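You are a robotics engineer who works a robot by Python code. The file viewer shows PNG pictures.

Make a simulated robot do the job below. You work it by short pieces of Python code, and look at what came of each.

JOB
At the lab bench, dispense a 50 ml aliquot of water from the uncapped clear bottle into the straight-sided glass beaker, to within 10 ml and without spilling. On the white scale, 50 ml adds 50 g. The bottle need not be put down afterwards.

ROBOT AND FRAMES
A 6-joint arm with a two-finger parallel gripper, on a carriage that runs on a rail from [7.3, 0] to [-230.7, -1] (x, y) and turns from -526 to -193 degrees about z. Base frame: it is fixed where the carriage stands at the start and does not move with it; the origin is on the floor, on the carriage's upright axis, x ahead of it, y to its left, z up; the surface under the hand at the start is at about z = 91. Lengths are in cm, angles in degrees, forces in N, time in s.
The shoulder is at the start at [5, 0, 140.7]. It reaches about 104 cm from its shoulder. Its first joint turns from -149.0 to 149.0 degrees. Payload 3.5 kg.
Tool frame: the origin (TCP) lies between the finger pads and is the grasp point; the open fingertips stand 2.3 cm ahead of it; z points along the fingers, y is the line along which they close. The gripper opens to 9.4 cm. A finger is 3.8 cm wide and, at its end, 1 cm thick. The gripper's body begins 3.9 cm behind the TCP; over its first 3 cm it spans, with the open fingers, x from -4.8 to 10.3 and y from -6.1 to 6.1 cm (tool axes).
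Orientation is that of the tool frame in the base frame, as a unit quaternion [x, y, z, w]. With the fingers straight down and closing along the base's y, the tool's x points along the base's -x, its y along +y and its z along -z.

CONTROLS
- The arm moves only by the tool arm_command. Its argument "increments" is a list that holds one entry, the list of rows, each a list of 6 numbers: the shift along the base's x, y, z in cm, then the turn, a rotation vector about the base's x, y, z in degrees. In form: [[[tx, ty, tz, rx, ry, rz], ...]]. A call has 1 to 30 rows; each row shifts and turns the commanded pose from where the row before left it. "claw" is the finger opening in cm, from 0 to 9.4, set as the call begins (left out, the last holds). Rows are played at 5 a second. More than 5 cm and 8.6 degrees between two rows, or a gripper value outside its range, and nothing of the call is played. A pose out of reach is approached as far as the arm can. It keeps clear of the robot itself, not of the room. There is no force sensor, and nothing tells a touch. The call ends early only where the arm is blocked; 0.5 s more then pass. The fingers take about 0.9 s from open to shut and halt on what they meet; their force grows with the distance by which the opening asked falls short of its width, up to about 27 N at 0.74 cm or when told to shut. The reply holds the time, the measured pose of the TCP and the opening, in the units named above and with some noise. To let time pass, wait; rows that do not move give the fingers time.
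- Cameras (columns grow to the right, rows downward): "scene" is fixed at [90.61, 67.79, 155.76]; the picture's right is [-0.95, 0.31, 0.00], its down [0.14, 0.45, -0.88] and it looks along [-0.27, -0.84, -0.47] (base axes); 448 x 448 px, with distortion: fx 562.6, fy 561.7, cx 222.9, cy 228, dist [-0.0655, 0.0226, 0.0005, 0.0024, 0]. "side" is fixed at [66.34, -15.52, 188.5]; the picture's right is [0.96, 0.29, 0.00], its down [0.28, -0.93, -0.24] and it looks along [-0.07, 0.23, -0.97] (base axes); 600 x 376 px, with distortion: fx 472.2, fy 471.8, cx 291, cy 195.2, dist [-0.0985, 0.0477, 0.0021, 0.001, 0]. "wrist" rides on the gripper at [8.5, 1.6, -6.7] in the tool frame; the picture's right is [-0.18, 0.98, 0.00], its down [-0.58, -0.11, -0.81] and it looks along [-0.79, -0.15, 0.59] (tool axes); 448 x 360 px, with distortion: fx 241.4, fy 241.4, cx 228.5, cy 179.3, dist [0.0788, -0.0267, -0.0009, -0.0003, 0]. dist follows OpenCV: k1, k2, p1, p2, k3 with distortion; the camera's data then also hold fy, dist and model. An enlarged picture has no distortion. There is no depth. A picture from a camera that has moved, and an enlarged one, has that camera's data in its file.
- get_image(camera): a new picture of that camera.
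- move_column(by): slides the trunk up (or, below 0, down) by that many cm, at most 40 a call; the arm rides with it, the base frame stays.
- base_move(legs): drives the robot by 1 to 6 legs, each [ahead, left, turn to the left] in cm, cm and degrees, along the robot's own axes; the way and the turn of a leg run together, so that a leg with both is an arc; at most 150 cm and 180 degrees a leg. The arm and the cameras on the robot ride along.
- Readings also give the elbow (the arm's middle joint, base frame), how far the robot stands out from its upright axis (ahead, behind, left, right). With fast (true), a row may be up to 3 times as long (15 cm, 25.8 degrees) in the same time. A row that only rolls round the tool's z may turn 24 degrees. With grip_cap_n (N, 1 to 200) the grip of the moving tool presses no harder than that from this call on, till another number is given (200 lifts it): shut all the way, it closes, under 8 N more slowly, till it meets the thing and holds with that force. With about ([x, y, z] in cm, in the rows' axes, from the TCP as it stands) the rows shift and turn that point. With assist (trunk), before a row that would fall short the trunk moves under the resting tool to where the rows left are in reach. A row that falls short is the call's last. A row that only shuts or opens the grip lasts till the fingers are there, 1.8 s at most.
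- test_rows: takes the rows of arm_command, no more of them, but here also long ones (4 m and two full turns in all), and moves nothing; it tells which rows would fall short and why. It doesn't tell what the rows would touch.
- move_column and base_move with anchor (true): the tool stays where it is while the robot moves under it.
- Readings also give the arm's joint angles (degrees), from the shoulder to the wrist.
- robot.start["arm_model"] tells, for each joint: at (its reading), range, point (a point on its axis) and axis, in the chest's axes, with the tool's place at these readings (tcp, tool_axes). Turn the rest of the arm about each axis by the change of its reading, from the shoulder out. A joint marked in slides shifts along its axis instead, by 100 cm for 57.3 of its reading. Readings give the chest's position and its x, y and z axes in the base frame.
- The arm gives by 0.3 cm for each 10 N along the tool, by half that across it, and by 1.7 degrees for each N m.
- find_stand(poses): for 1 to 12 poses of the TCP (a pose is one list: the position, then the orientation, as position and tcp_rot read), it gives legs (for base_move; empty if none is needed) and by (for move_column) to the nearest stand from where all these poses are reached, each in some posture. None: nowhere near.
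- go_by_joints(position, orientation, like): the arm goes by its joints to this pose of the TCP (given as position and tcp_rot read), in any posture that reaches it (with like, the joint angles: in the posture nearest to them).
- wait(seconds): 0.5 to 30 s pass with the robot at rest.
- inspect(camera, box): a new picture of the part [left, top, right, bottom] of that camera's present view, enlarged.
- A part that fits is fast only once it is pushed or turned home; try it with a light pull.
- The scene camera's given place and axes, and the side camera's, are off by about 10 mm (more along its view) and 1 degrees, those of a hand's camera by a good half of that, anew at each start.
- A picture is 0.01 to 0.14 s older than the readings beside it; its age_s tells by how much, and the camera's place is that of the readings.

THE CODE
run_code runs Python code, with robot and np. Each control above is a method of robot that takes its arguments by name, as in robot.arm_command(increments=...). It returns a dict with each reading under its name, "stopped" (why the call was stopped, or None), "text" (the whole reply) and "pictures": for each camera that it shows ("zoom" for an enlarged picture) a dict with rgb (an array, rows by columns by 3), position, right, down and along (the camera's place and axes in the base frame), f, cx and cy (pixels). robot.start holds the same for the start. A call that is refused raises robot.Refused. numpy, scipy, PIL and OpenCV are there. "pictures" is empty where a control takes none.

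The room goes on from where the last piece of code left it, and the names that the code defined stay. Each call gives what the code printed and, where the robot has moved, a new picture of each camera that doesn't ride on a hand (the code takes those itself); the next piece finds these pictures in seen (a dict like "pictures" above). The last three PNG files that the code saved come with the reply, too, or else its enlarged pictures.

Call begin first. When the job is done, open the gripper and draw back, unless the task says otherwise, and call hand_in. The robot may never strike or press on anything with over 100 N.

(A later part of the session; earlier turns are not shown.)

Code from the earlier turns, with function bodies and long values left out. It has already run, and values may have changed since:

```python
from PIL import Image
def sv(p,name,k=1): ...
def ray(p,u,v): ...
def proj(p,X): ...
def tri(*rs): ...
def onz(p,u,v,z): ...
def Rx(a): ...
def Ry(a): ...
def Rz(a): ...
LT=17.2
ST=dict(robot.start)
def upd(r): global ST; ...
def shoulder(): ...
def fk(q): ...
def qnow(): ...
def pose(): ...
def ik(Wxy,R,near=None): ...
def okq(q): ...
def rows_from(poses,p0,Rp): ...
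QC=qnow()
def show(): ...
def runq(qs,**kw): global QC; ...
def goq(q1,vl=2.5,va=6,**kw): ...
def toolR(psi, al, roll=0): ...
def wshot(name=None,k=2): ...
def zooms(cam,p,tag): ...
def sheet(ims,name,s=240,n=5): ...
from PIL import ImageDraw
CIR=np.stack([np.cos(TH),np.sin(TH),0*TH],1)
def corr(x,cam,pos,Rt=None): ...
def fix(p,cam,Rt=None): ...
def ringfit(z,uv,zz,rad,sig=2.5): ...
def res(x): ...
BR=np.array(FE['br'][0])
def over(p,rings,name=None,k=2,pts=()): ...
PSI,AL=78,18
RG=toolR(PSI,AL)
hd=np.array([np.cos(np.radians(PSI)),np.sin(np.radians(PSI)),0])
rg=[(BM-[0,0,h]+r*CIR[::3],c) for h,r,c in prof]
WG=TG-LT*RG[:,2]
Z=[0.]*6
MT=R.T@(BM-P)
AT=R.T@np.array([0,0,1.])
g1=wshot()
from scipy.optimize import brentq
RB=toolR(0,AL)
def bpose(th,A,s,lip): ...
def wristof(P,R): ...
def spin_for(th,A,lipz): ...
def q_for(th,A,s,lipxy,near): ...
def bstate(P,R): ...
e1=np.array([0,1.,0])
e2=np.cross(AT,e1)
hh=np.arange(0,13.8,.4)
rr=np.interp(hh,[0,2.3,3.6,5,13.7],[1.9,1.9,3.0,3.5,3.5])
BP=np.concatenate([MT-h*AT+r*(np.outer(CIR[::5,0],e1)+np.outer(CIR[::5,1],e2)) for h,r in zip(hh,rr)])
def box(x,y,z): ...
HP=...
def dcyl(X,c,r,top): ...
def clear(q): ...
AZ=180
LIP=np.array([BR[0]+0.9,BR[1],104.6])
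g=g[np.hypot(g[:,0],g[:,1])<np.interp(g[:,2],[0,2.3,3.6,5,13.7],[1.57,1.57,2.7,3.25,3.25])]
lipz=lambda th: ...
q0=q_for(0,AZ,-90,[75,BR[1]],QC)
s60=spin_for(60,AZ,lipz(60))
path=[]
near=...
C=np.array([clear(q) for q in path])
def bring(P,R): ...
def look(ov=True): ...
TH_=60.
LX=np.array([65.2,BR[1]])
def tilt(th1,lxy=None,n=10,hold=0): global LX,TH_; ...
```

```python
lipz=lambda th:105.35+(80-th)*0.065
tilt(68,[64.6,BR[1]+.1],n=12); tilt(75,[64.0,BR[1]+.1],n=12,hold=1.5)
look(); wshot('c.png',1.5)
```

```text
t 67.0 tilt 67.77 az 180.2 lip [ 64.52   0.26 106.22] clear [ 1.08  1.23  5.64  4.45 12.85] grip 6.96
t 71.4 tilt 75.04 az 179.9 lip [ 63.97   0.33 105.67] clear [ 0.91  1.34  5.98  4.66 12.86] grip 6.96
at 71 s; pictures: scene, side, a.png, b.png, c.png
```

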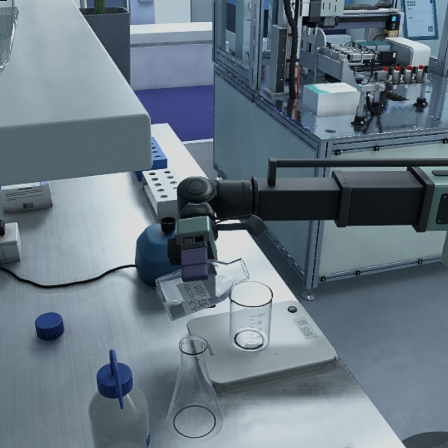

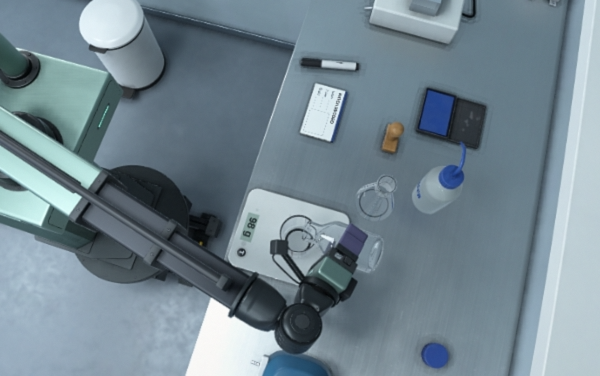

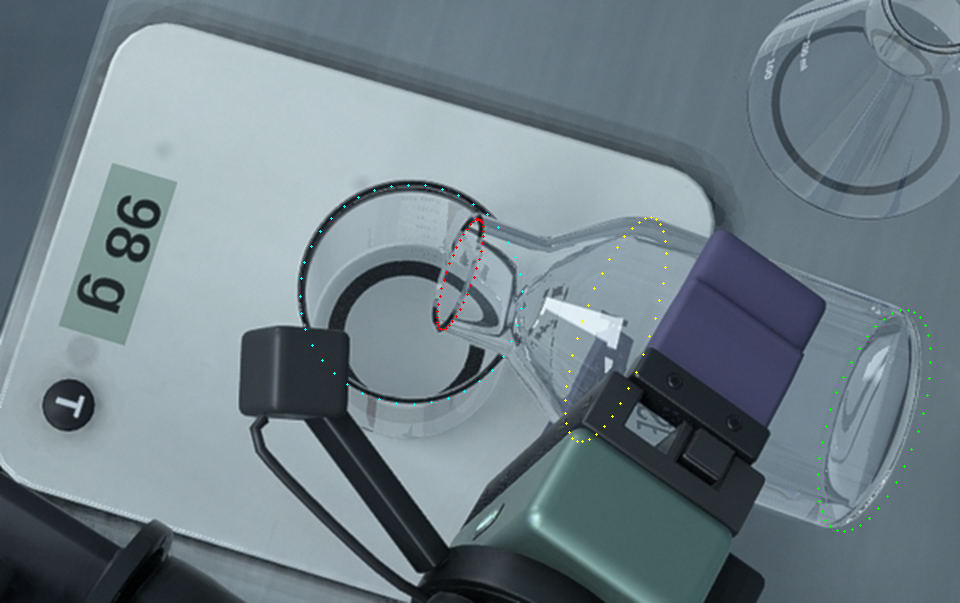

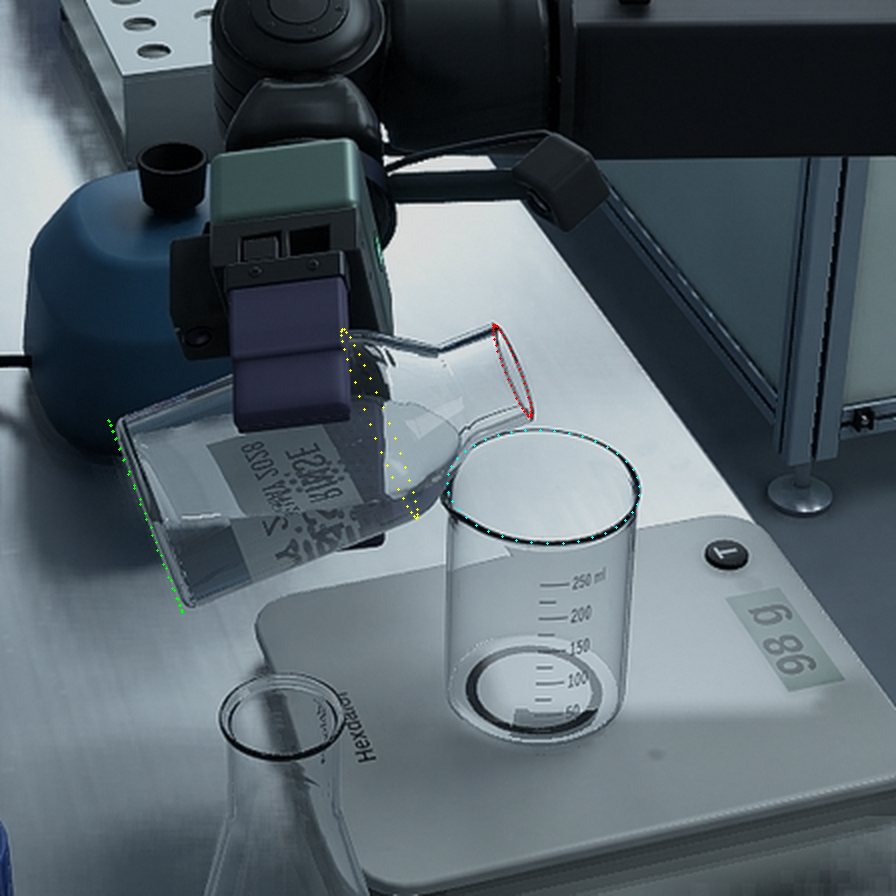

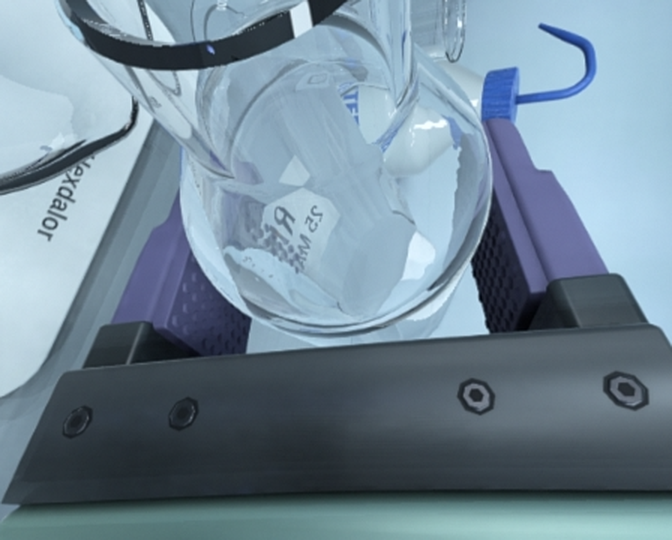

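```python
def disp():
    z=robot.inspect(camera='side',box=[228,203,274,251])['pictures']['zoom']; a=Image.fromarray(z['rgb'].astype('uint8')).rotate(105,Image.BICUBIC)
    w,h=a.size; a=a.crop((w//2-150,h//2-80,w//2+150,h//2+80)); return np.array(a)
def series(n,dt=0.5):
    out=[]
    for i in range(n):
        if i: upd(robot.wait(seconds=dt))
        im=Image.fromarray(disp()); ImageDraw.Draw(im).text((4,4),'t=%.1f th=%.1f'%(ST['time'],TH_),fill='red'); out.append(np.array(im))
    return out
def strip(L,name='c.png',n=4):
    M=Image.new('RGB',(300*n,160*((len(L)+n-1)//n)))
    for i,a in enumerate(L): M.paste(Image.fromarray(a),(300*(i%n),160*(i//n)))
    M.save(name)
tilt(78,[63.8,BR[1]+.1],n=8); L=series(3,0.7)
tilt(80,[63.7,BR[1]+.1],n=6); L+=series(5,0.7)
look(False); strip(L)
```

```text
t 73.1 tilt 77.88 az 179.9 lip [ 63.79   0.33 105.46] clear [ 0.88  1.34  6.46  4.92 13.05] grip 6.96
t 76.0 tilt 79.73 az 179.7 lip [ 63.68   0.19 105.29] clear [ 0.88  1.37  6.7   5.06 13.14] grip 6.96
at 79 s; pictures: scene, side, a.png, b.png, c.png
```

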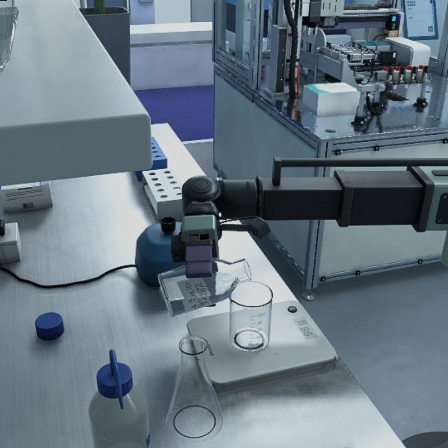

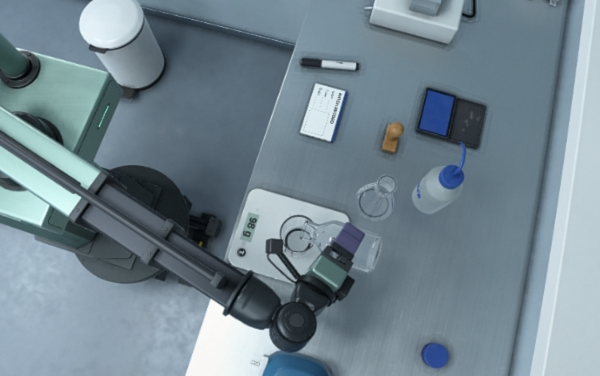

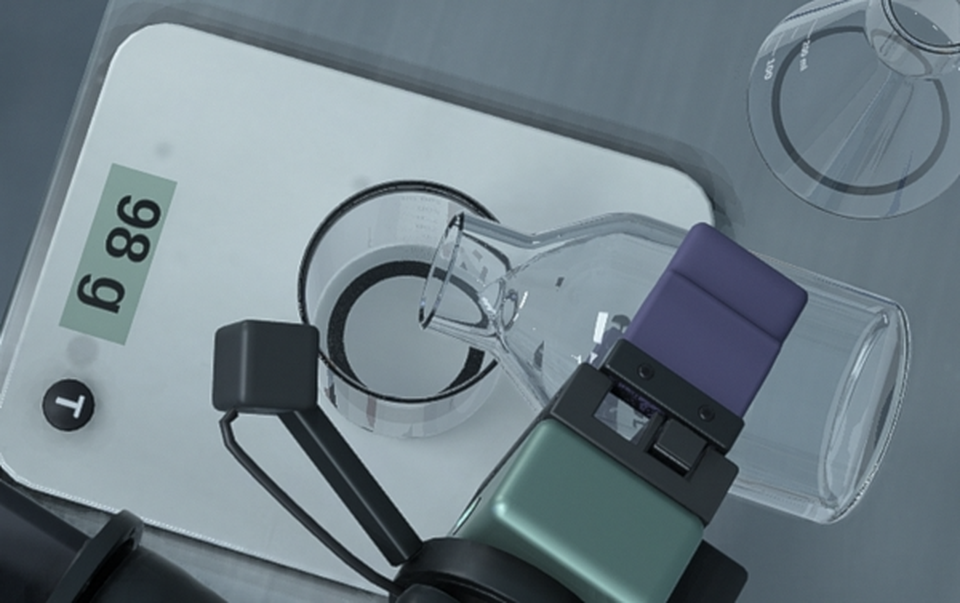

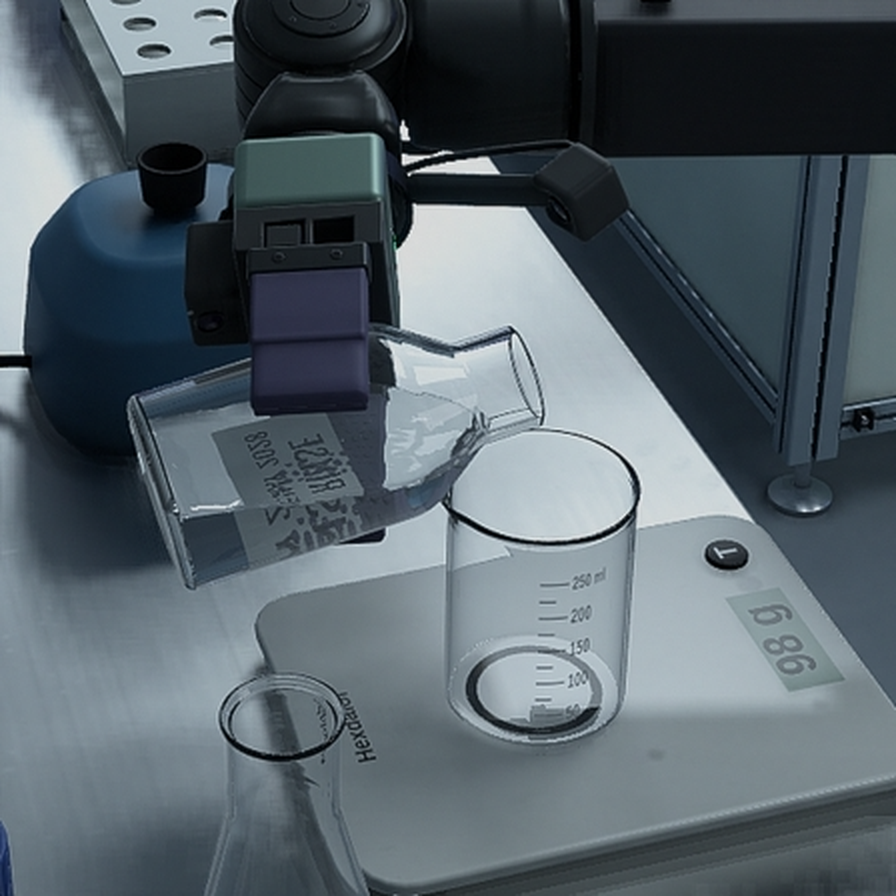

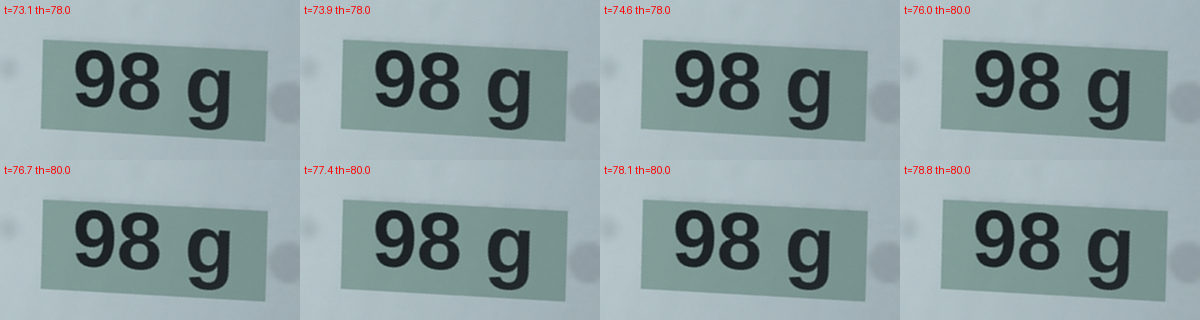

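```python
tilt(82,[63.7,BR[1]+.15],n=6); L=series(8,0.5)
look(False); strip(L)
```

```text
t 80.2 tilt 82.04 az 179.8 lip [ 63.62   0.29 105.19] clear [ 0.88  1.42  6.87  5.17 13.15] grip 6.96
at 84 s; pictures: scene, side, a.png, b.png, c.png
```

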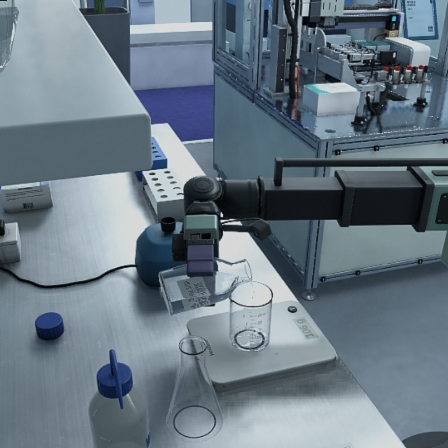

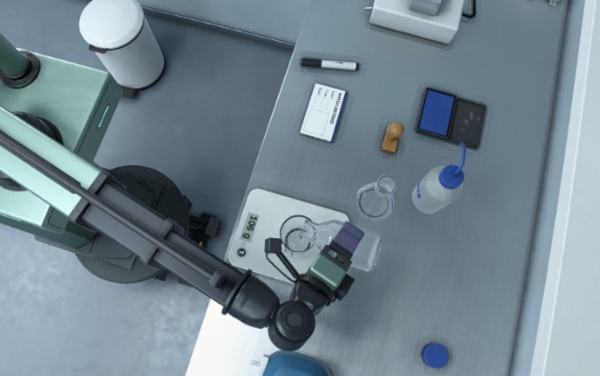

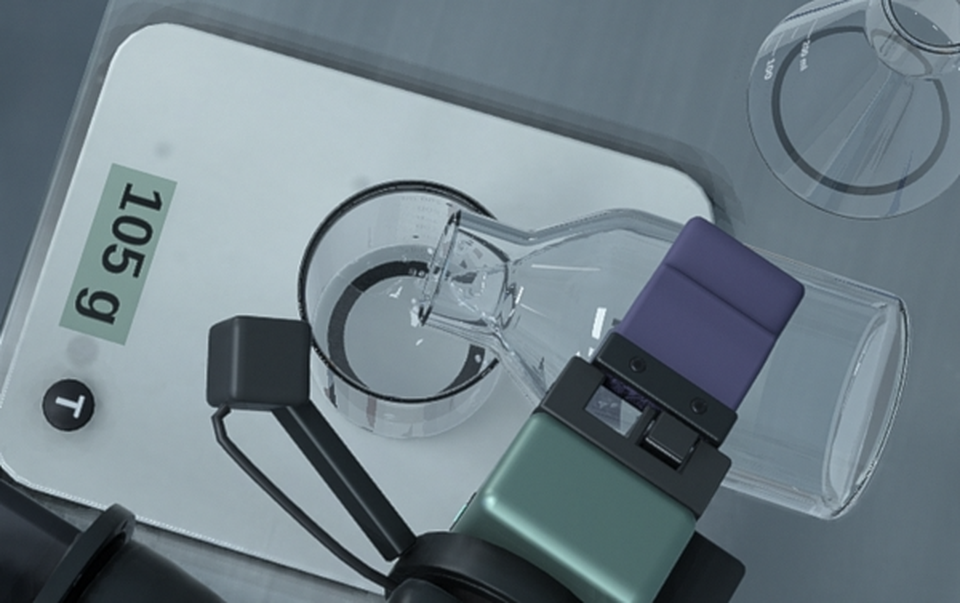

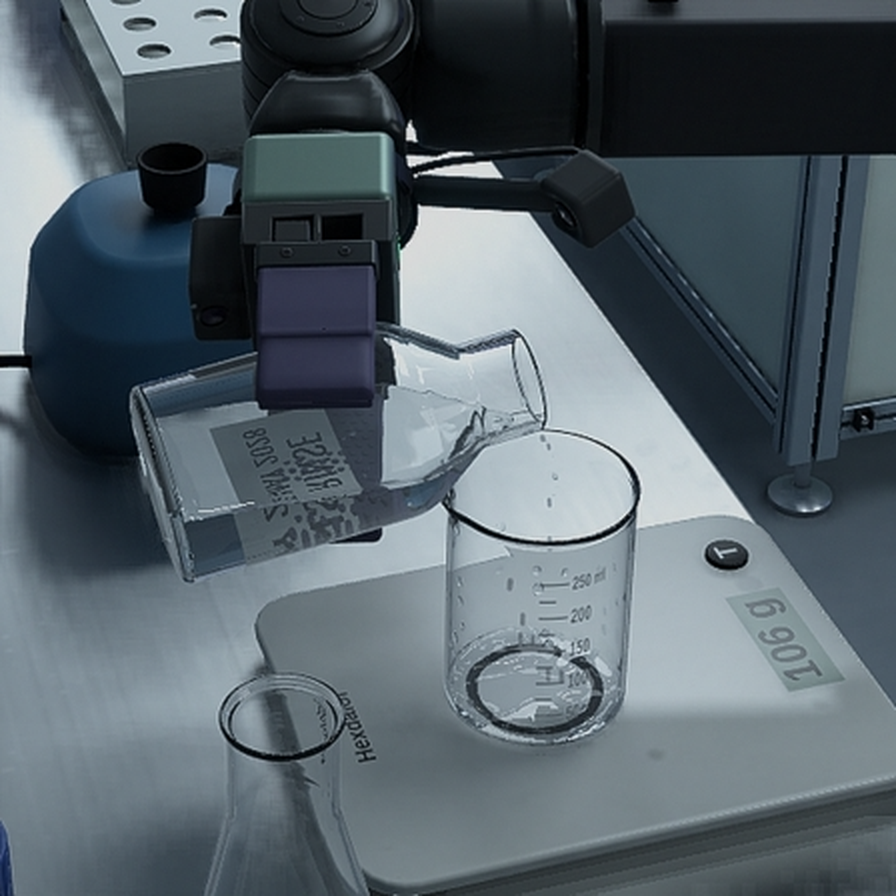

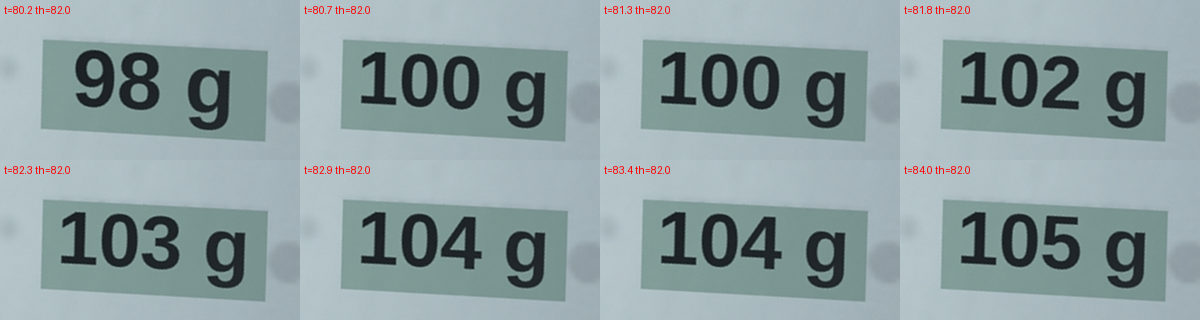

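```python
tilt(84,[63.8,BR[1]+.15],n=6); L=series(8,0.6)
look(False); strip(L)
```

```text
t 88.3 tilt 83.77 az 179.8 lip [ 63.58   0.31 105.07] clear [ 0.95  1.55  7.04  5.3  13.11] grip 6.96
at 93 s; pictures: scene, side, a.png, b.png, c.png
```

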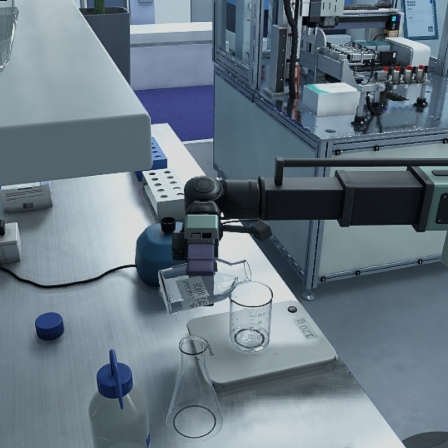

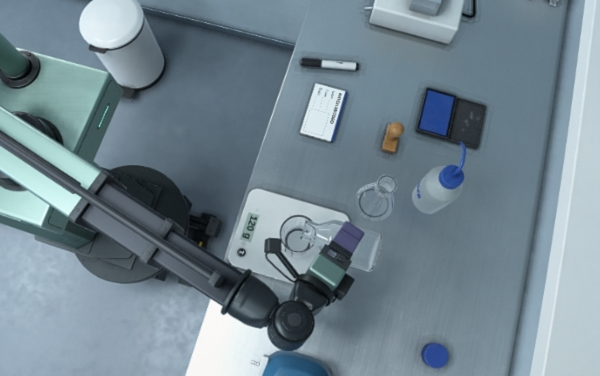

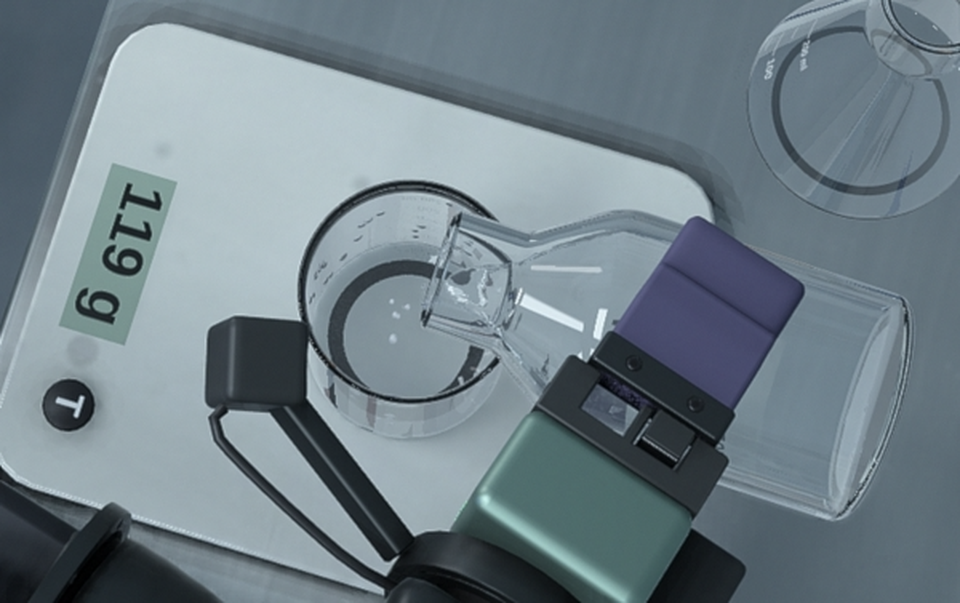

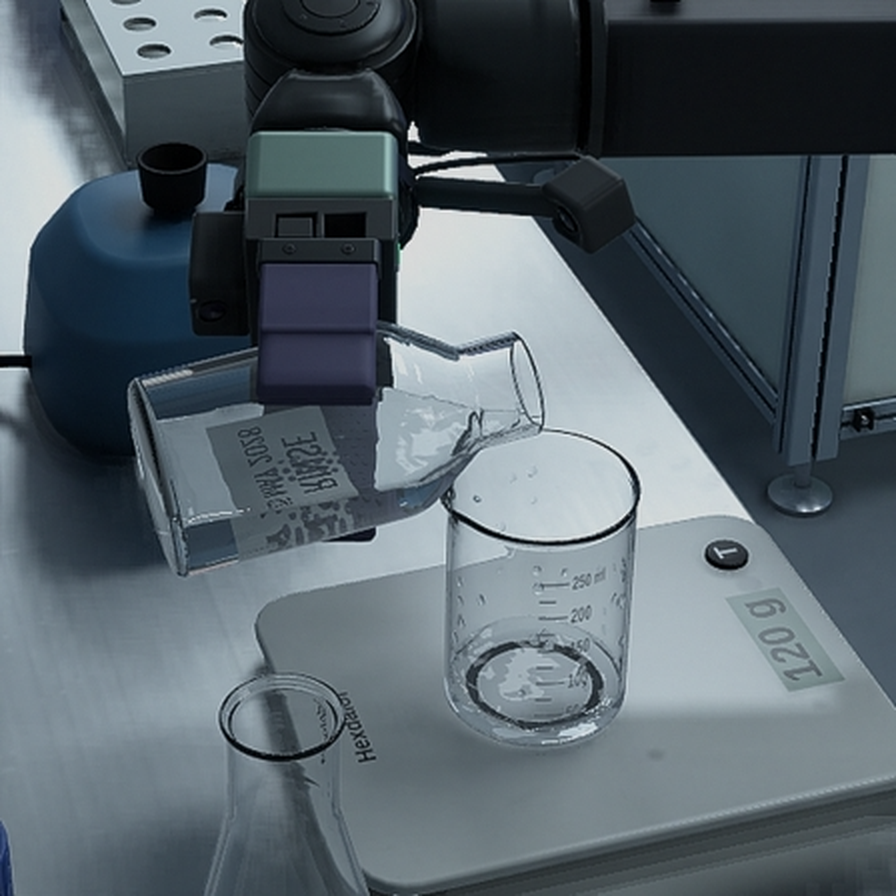

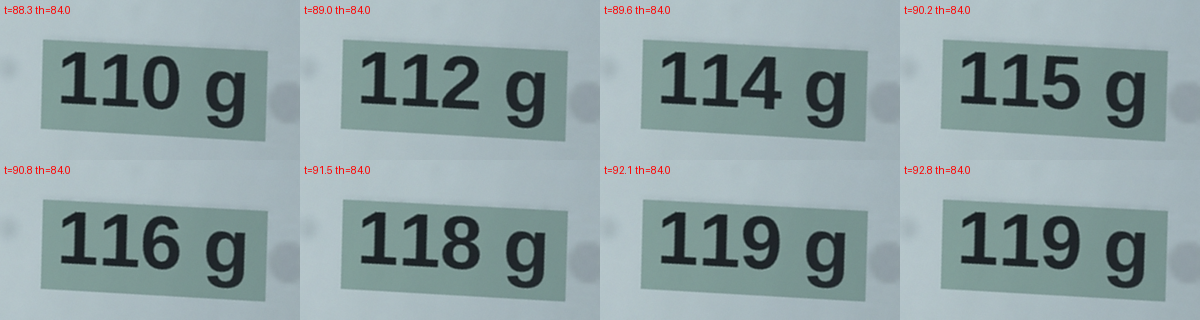

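```python
tilt(86,[63.8,BR[1]+.15],n=6); L=series(8,0.5)
look(False); strip(L)
```

```text
t 97.0 tilt 85.72 az 179.8 lip [ 63.73   0.18 105.06] clear [ 1.02  1.77  7.08  5.42 13.11] grip 6.96
at 101 s; pictures: scene, side, a.png, b.png, c.png
```

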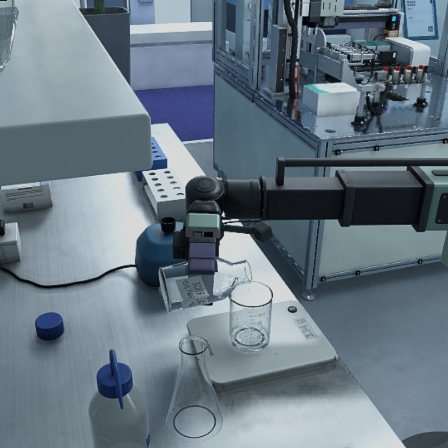

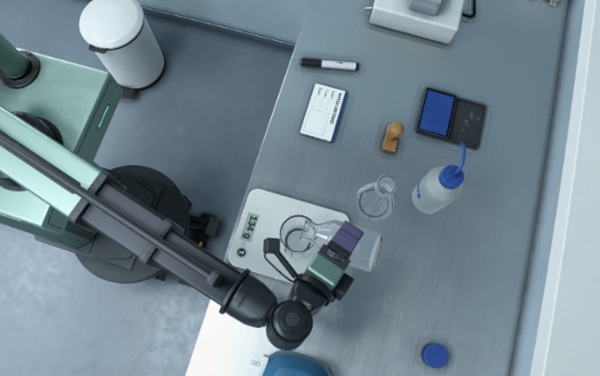

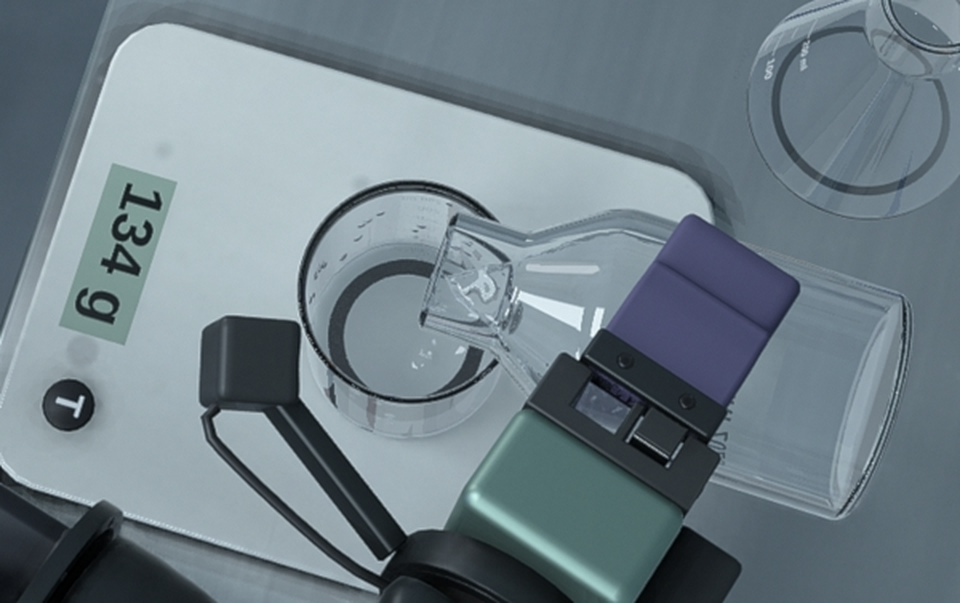

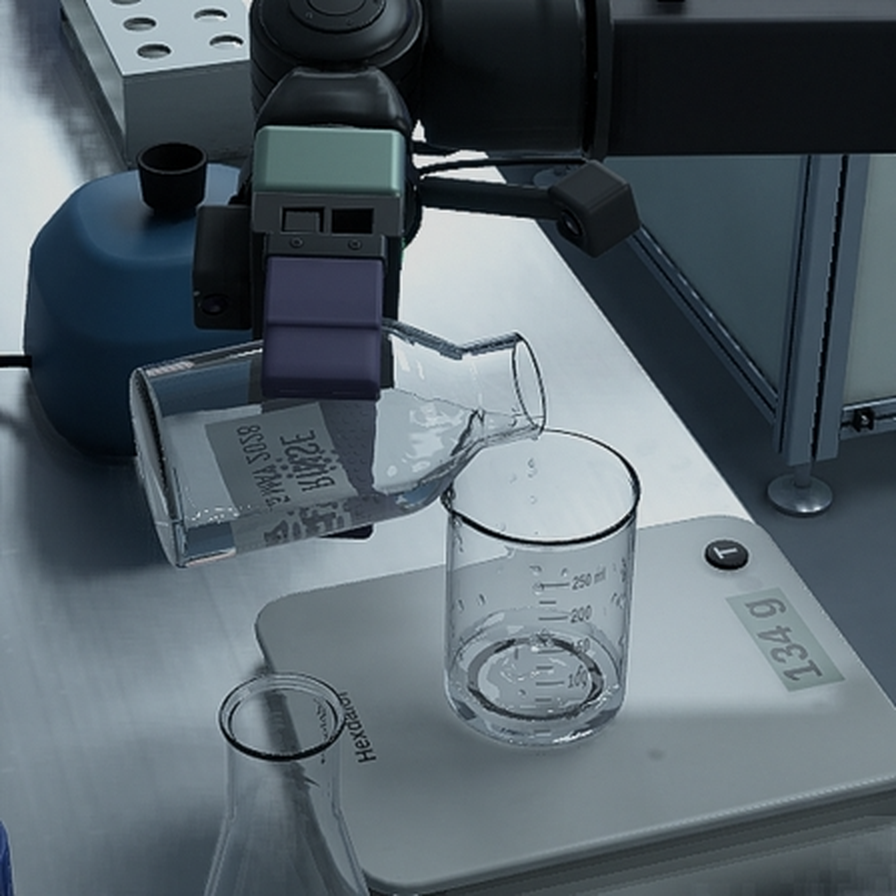

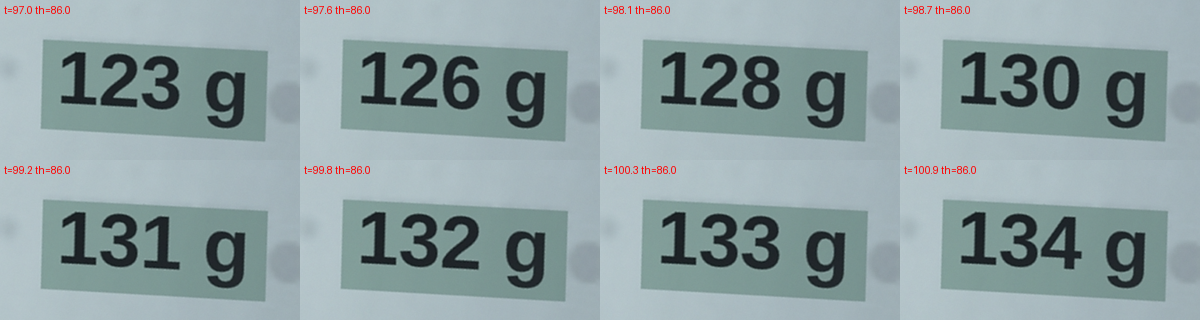

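```python
tilt(87.6,[63.7,BR[1]+.15],n=6); L=series(8,0.5)
tilt(78,[63.8,BR[1]+.1],n=9); L+=series(4,1.0)
look(False); strip(L)
```

```text
t 105.6 tilt 87.79 az 179.7 lip [ 63.67   0.22 104.76] clear [ 1.03  1.85  7.08  5.54 13.12] grip 6.96
t 111.9 tilt 77.96 az 179.6 lip [ 63.69   0.29 105.5 ] clear [ 0.88  1.37  6.69  5.06 13.13] grip 6.96
at 115 s; pictures: scene, side, a.png, b.png, c.png
```

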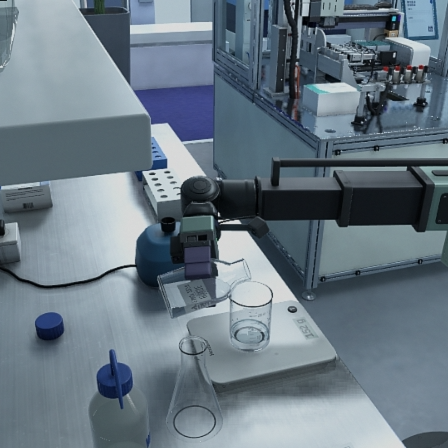

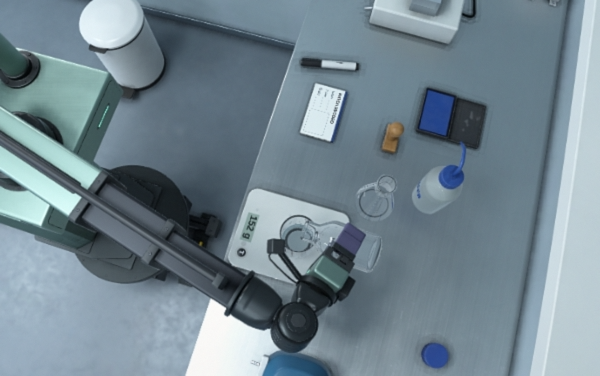

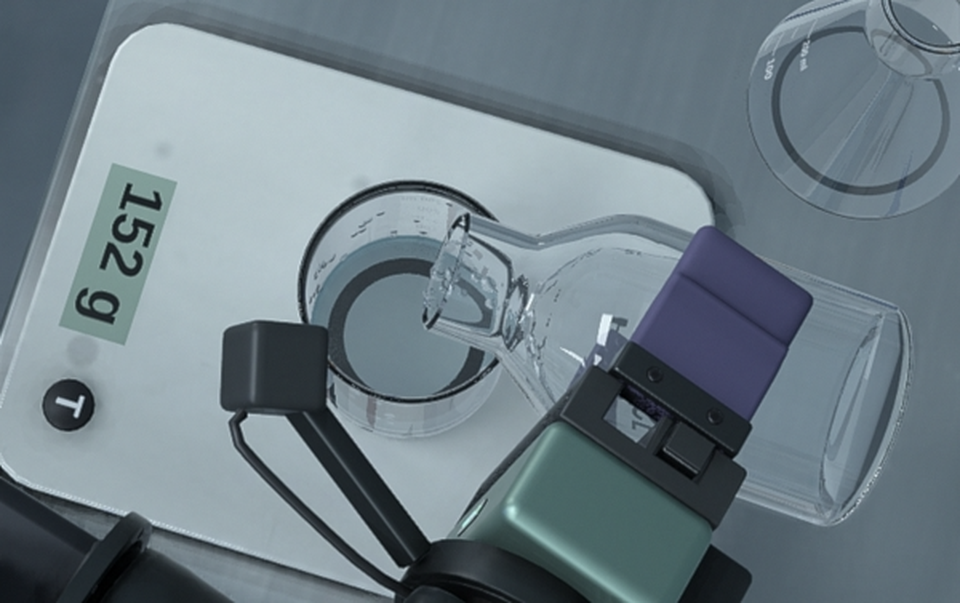

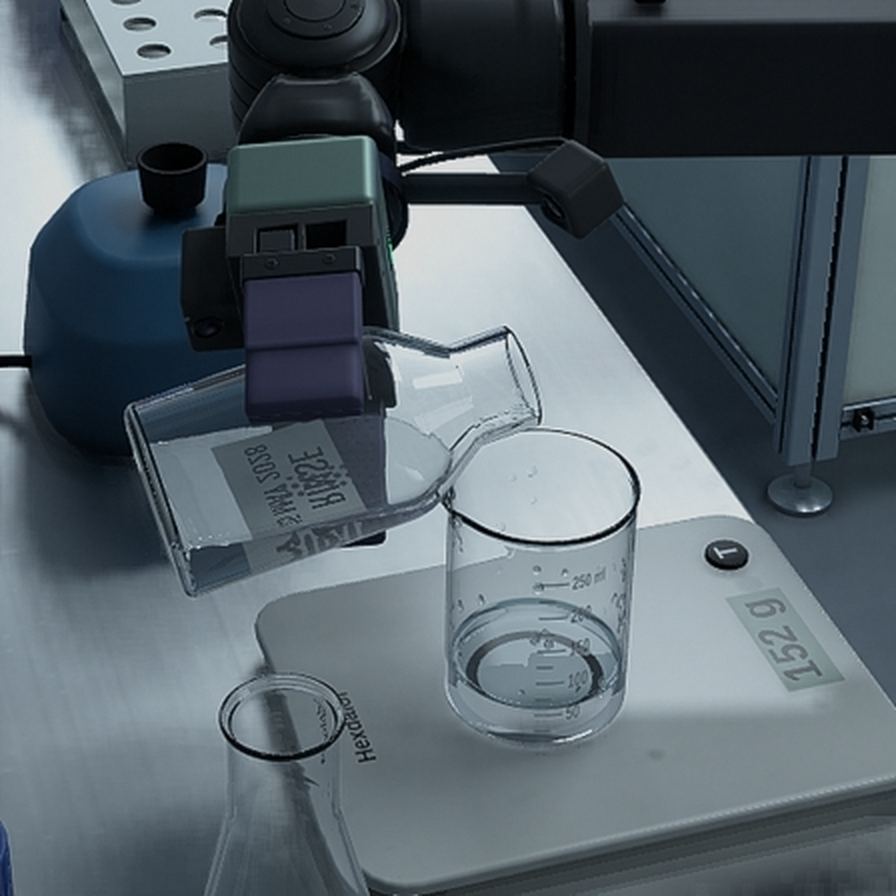

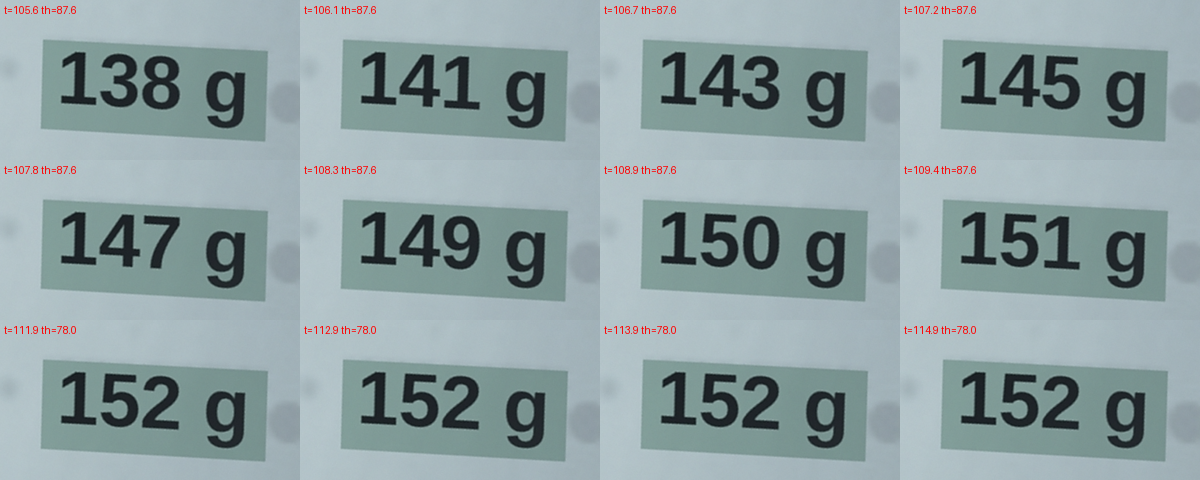

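```python
tilt(68,[64.6,BR[1]+.1],n=10); tilt(60,[65.3,BR[1]],n=8,hold=1)
s60=spin_for(60,AZ,lipz(60)); path=[];near=QC
for t in np.linspace(1,0,41)[1:]:
    u=(1-np.cos(np.pi*t))/2
    near=q_for(60*u,AZ,-90+(s60+90)*u**1.5,[75+(65.3-75)*u,BR[1]],near); path.append(near)
C=np.array([clear(q) for q in path]); print(C.min(0)); assert C.min()>0.9
runq(path[:20]); runq(path[20:]); show()
goq(ik(WG,RG,QC),vl=0.9,va=2); show(); print(bstate(*pose()))
r=upd(robot.move_column(by=-7.4)); show()
g2=wshot(); sheet([g1['rgb'],g2['rgb']],'a.png',448,2)
```

```text
t 117.3 tilt 67.63 az 179.8 lip [ 64.46   0.33 106.1 ] clear [ 0.88  1.36  5.98  4.66 12.86] grip 6.96
t 120.3 tilt 60.21 az 179.6 lip [ 65.19   0.12 106.57] clear [ 1.09  1.33  5.65  4.46 12.84] grip 6.96
[ 1.3   1.33  5.4   4.19 12.35]
t 129.0 pos [76.56, -0.65, 106.63] q [  13.4    73.69   71.3  -102.7    85.9 ] grip 6.96 chest [0.1, 0.05, 112.01] stopped None
t 132.5 pos [86.33, 2.38, 106.64] q [ 10.   79.1  71.7 -88.2  90.7] grip 6.96 chest [0.1, 0.06, 112.01] stopped None
(np.float64(0.2811766185569514), np.float64(47.636936416038225), array([ 87.64,   4.54, 113.86]))
t 133.9 pos [86.16, 2.17, 99.22] q [ 10.   79.1  71.5 -88.2  90.7] grip 6.96 chest [0.03, -0.0, 104.66] stopped None
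at 134 s; pictures: scene, side, a.png
```

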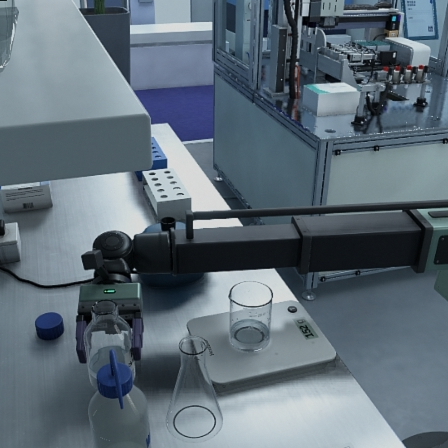

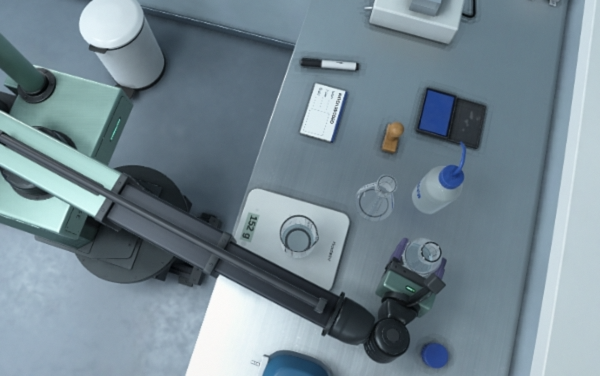

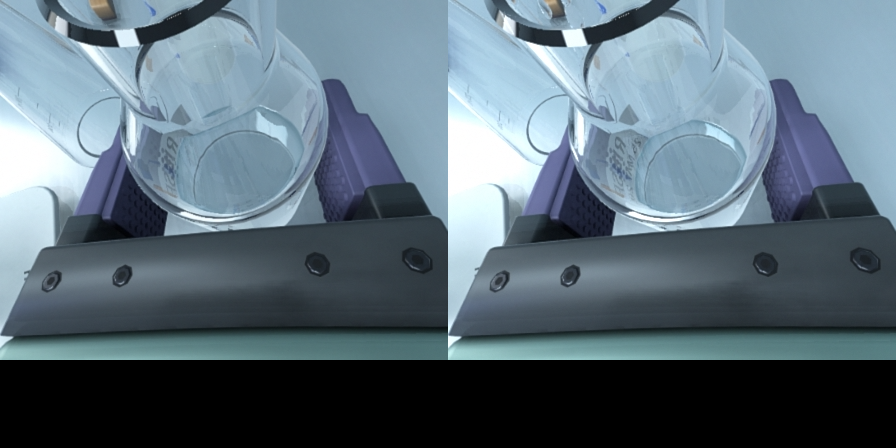

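```python
r=upd(robot.move_column(by=-1.5)); show()
r=upd(robot.move_column(by=float(97.25-ST['position'][2]))); show()
r=upd(robot.arm_command(increments=[[Z]*4],claw=7.5)); show()
r=upd(robot.arm_command(increments=[[Z]*5],claw=9.4)); show()
goq(ik(WG-1.4*hd,RG,QC),vl=0.5); show()
p=wshot(); over(fix(p,'wrist'),rg,'a.png')
sv(robot.inspect(camera='side',box=[330,210,490,330])['pictures']['zoom'],'b.png',1.6)
```

```text
t 134.7 pos [86.21, 2.31, 97.69] q [ 10.   79.1  71.7 -88.2  90.7] grip 6.96 chest [-0.01, -0.02, 103.05] stopped None
t 135.4 pos [86.3, 2.26, 97.41] q [ 10.   79.1  71.7 -88.2  90.7] grip 6.96 chest [0.09, 0.03, 102.71] stopped None
t 136.8 pos [86.3, 2.26, 97.43] q [ 10.   79.1  71.6 -88.2  90.7] grip 7.47 chest [0.06, 0.03, 102.73] stopped None
t 138.4 pos [86.3, 2.26, 97.41] q [ 10.   79.1  71.6 -88.2  90.7] grip 9.36 chest [0.06, 0.03, 102.73] stopped None
t 140.3 pos [86.0, 0.85, 97.23] q [ 11.   79.1  71.6 -89.1  90.4] grip 9.36 chest [0.06, 0.03, 102.73] stopped None
at 140 s; pictures: scene, side, a.png, b.png
```

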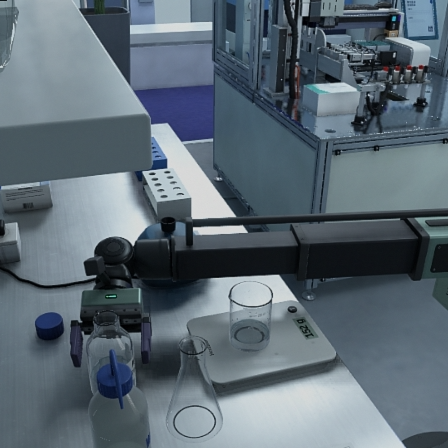

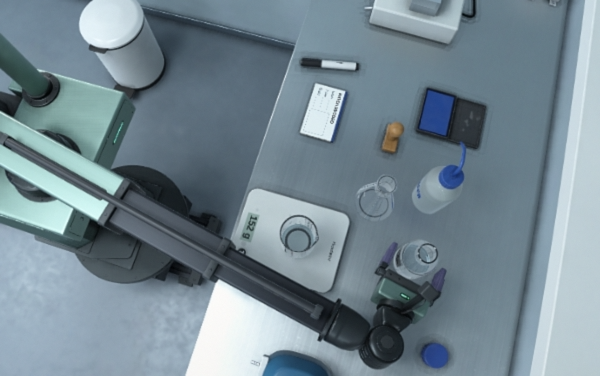

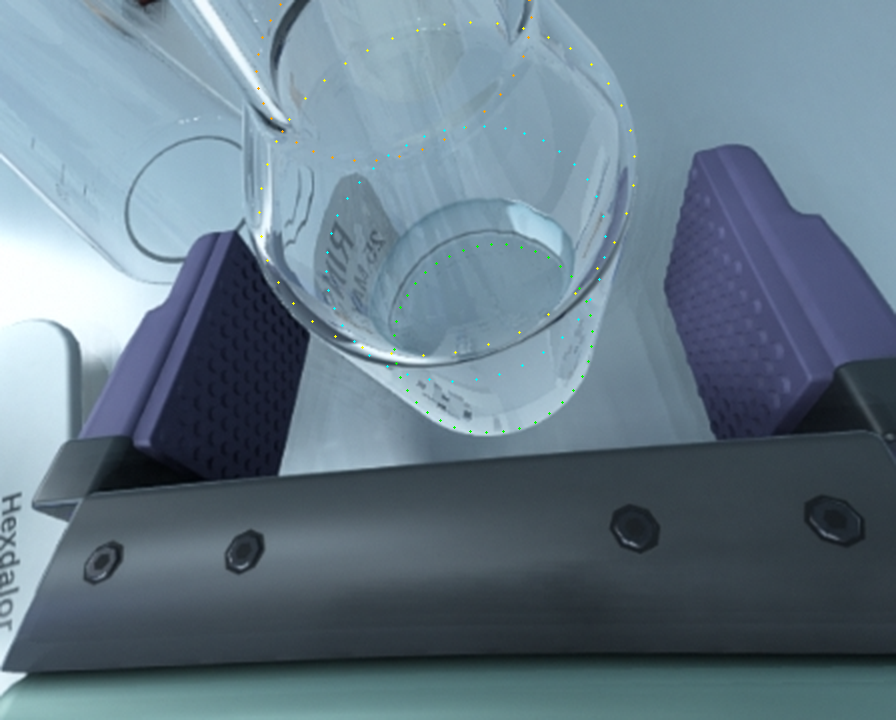

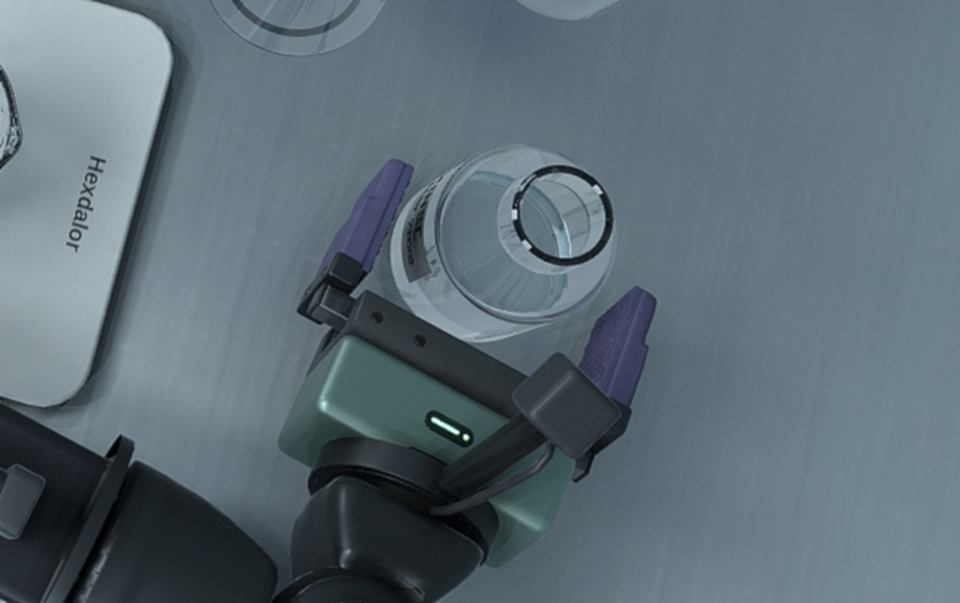

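```python
r=upd(robot.move_column(by=24)); show()
goq(ik([40,-26],RG,QC)); show()
upd(robot.wait(seconds=2))
sv(robot.inspect(camera='side',box=[215,150,475,310])['pictures']['zoom'],'a.png',1.8)
sv(robot.inspect(camera='scene',box=[170,260,340,410])['pictures']['zoom'],'b.png',2)
strip([disp()],n=1)
```

```text
t 143.5 pos [86.06, 0.77, 121.33] q [ 11.1  79.1  72.  -89.2  90.4] grip 9.36 chest [0.14, 0.04, 126.73] stopped None
t 149.4 pos [43.21, -10.03, 121.32] q [  36.9    43.33   70.5  -113.4    82.  ] grip 9.36 chest [0.13, 0.05, 126.73] stopped None
at 151 s; pictures: scene, side, a.png, b.png, c.png
```

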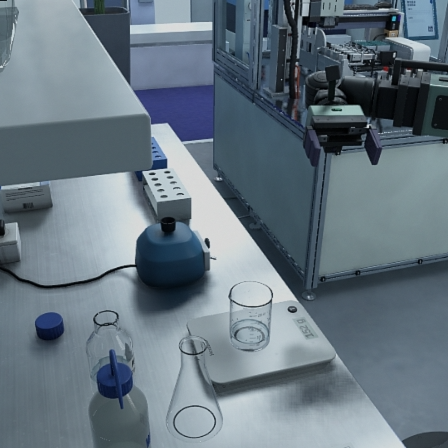

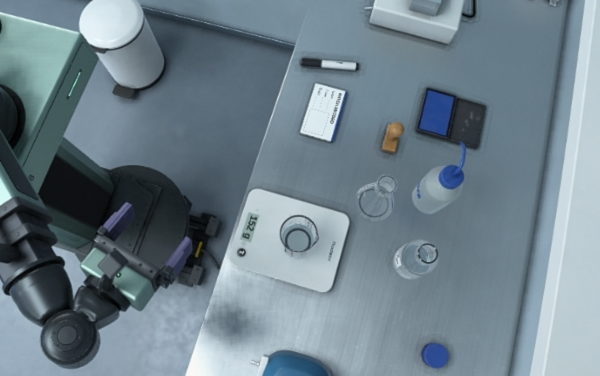

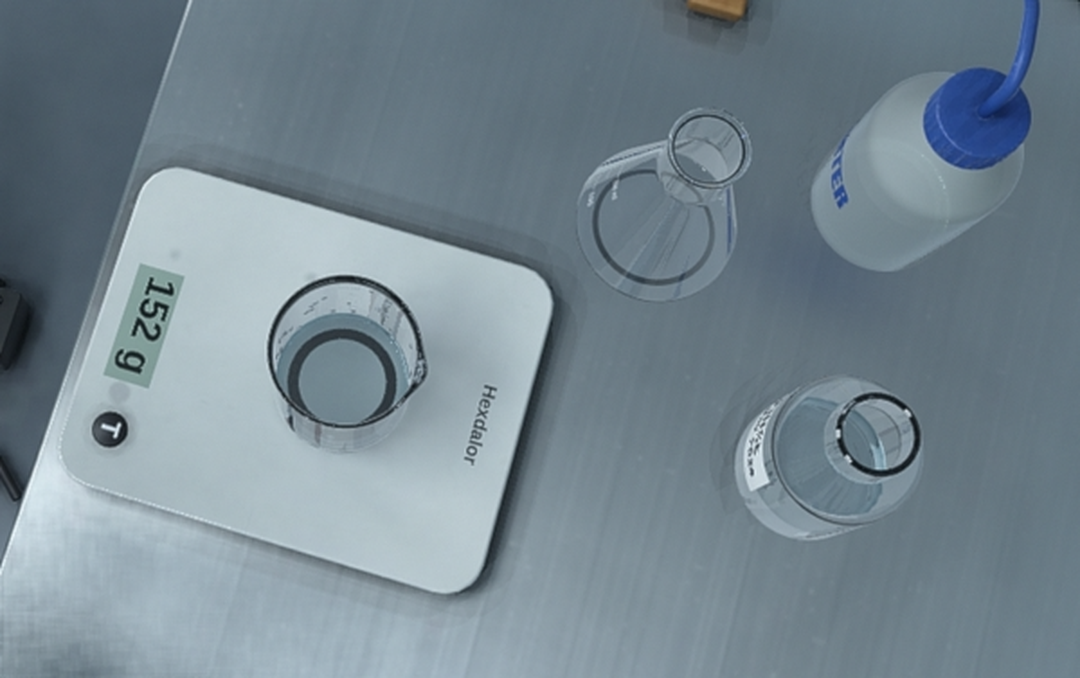

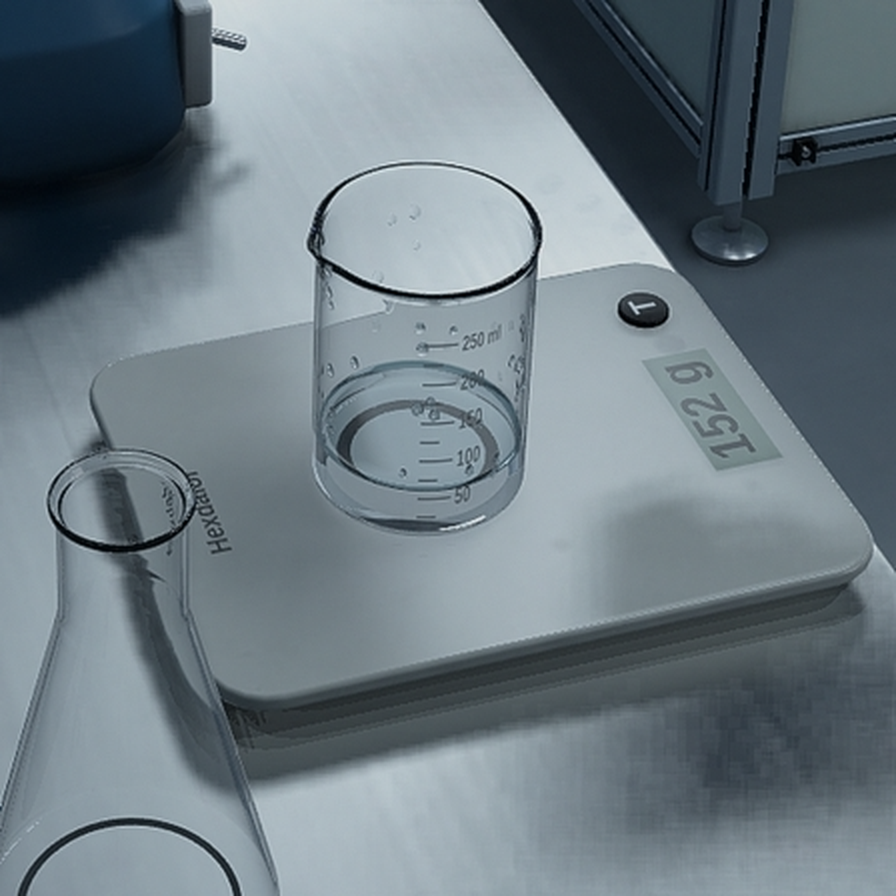

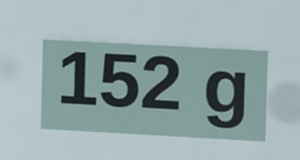

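```python
r=upd(robot.move_column(by=10)); goq([60,43.3,70.5,-100,82]); show()
```

```text
t 155.7 pos [38.98, -27.0, 131.08] q [ 60.    43.33  70.3  -99.9   82.1 ] grip 9.36 chest [-0.08, -0.11, 136.77] stopped None
at 156 s; pictures: scene, side
```

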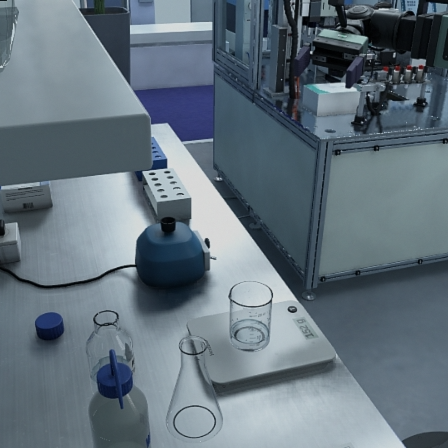

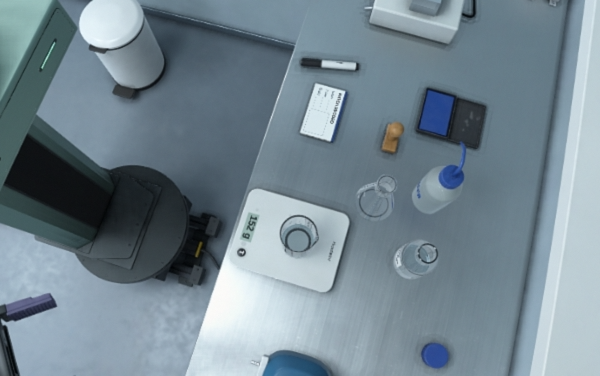

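Request:
hand_in()

```text
Handed in.
```

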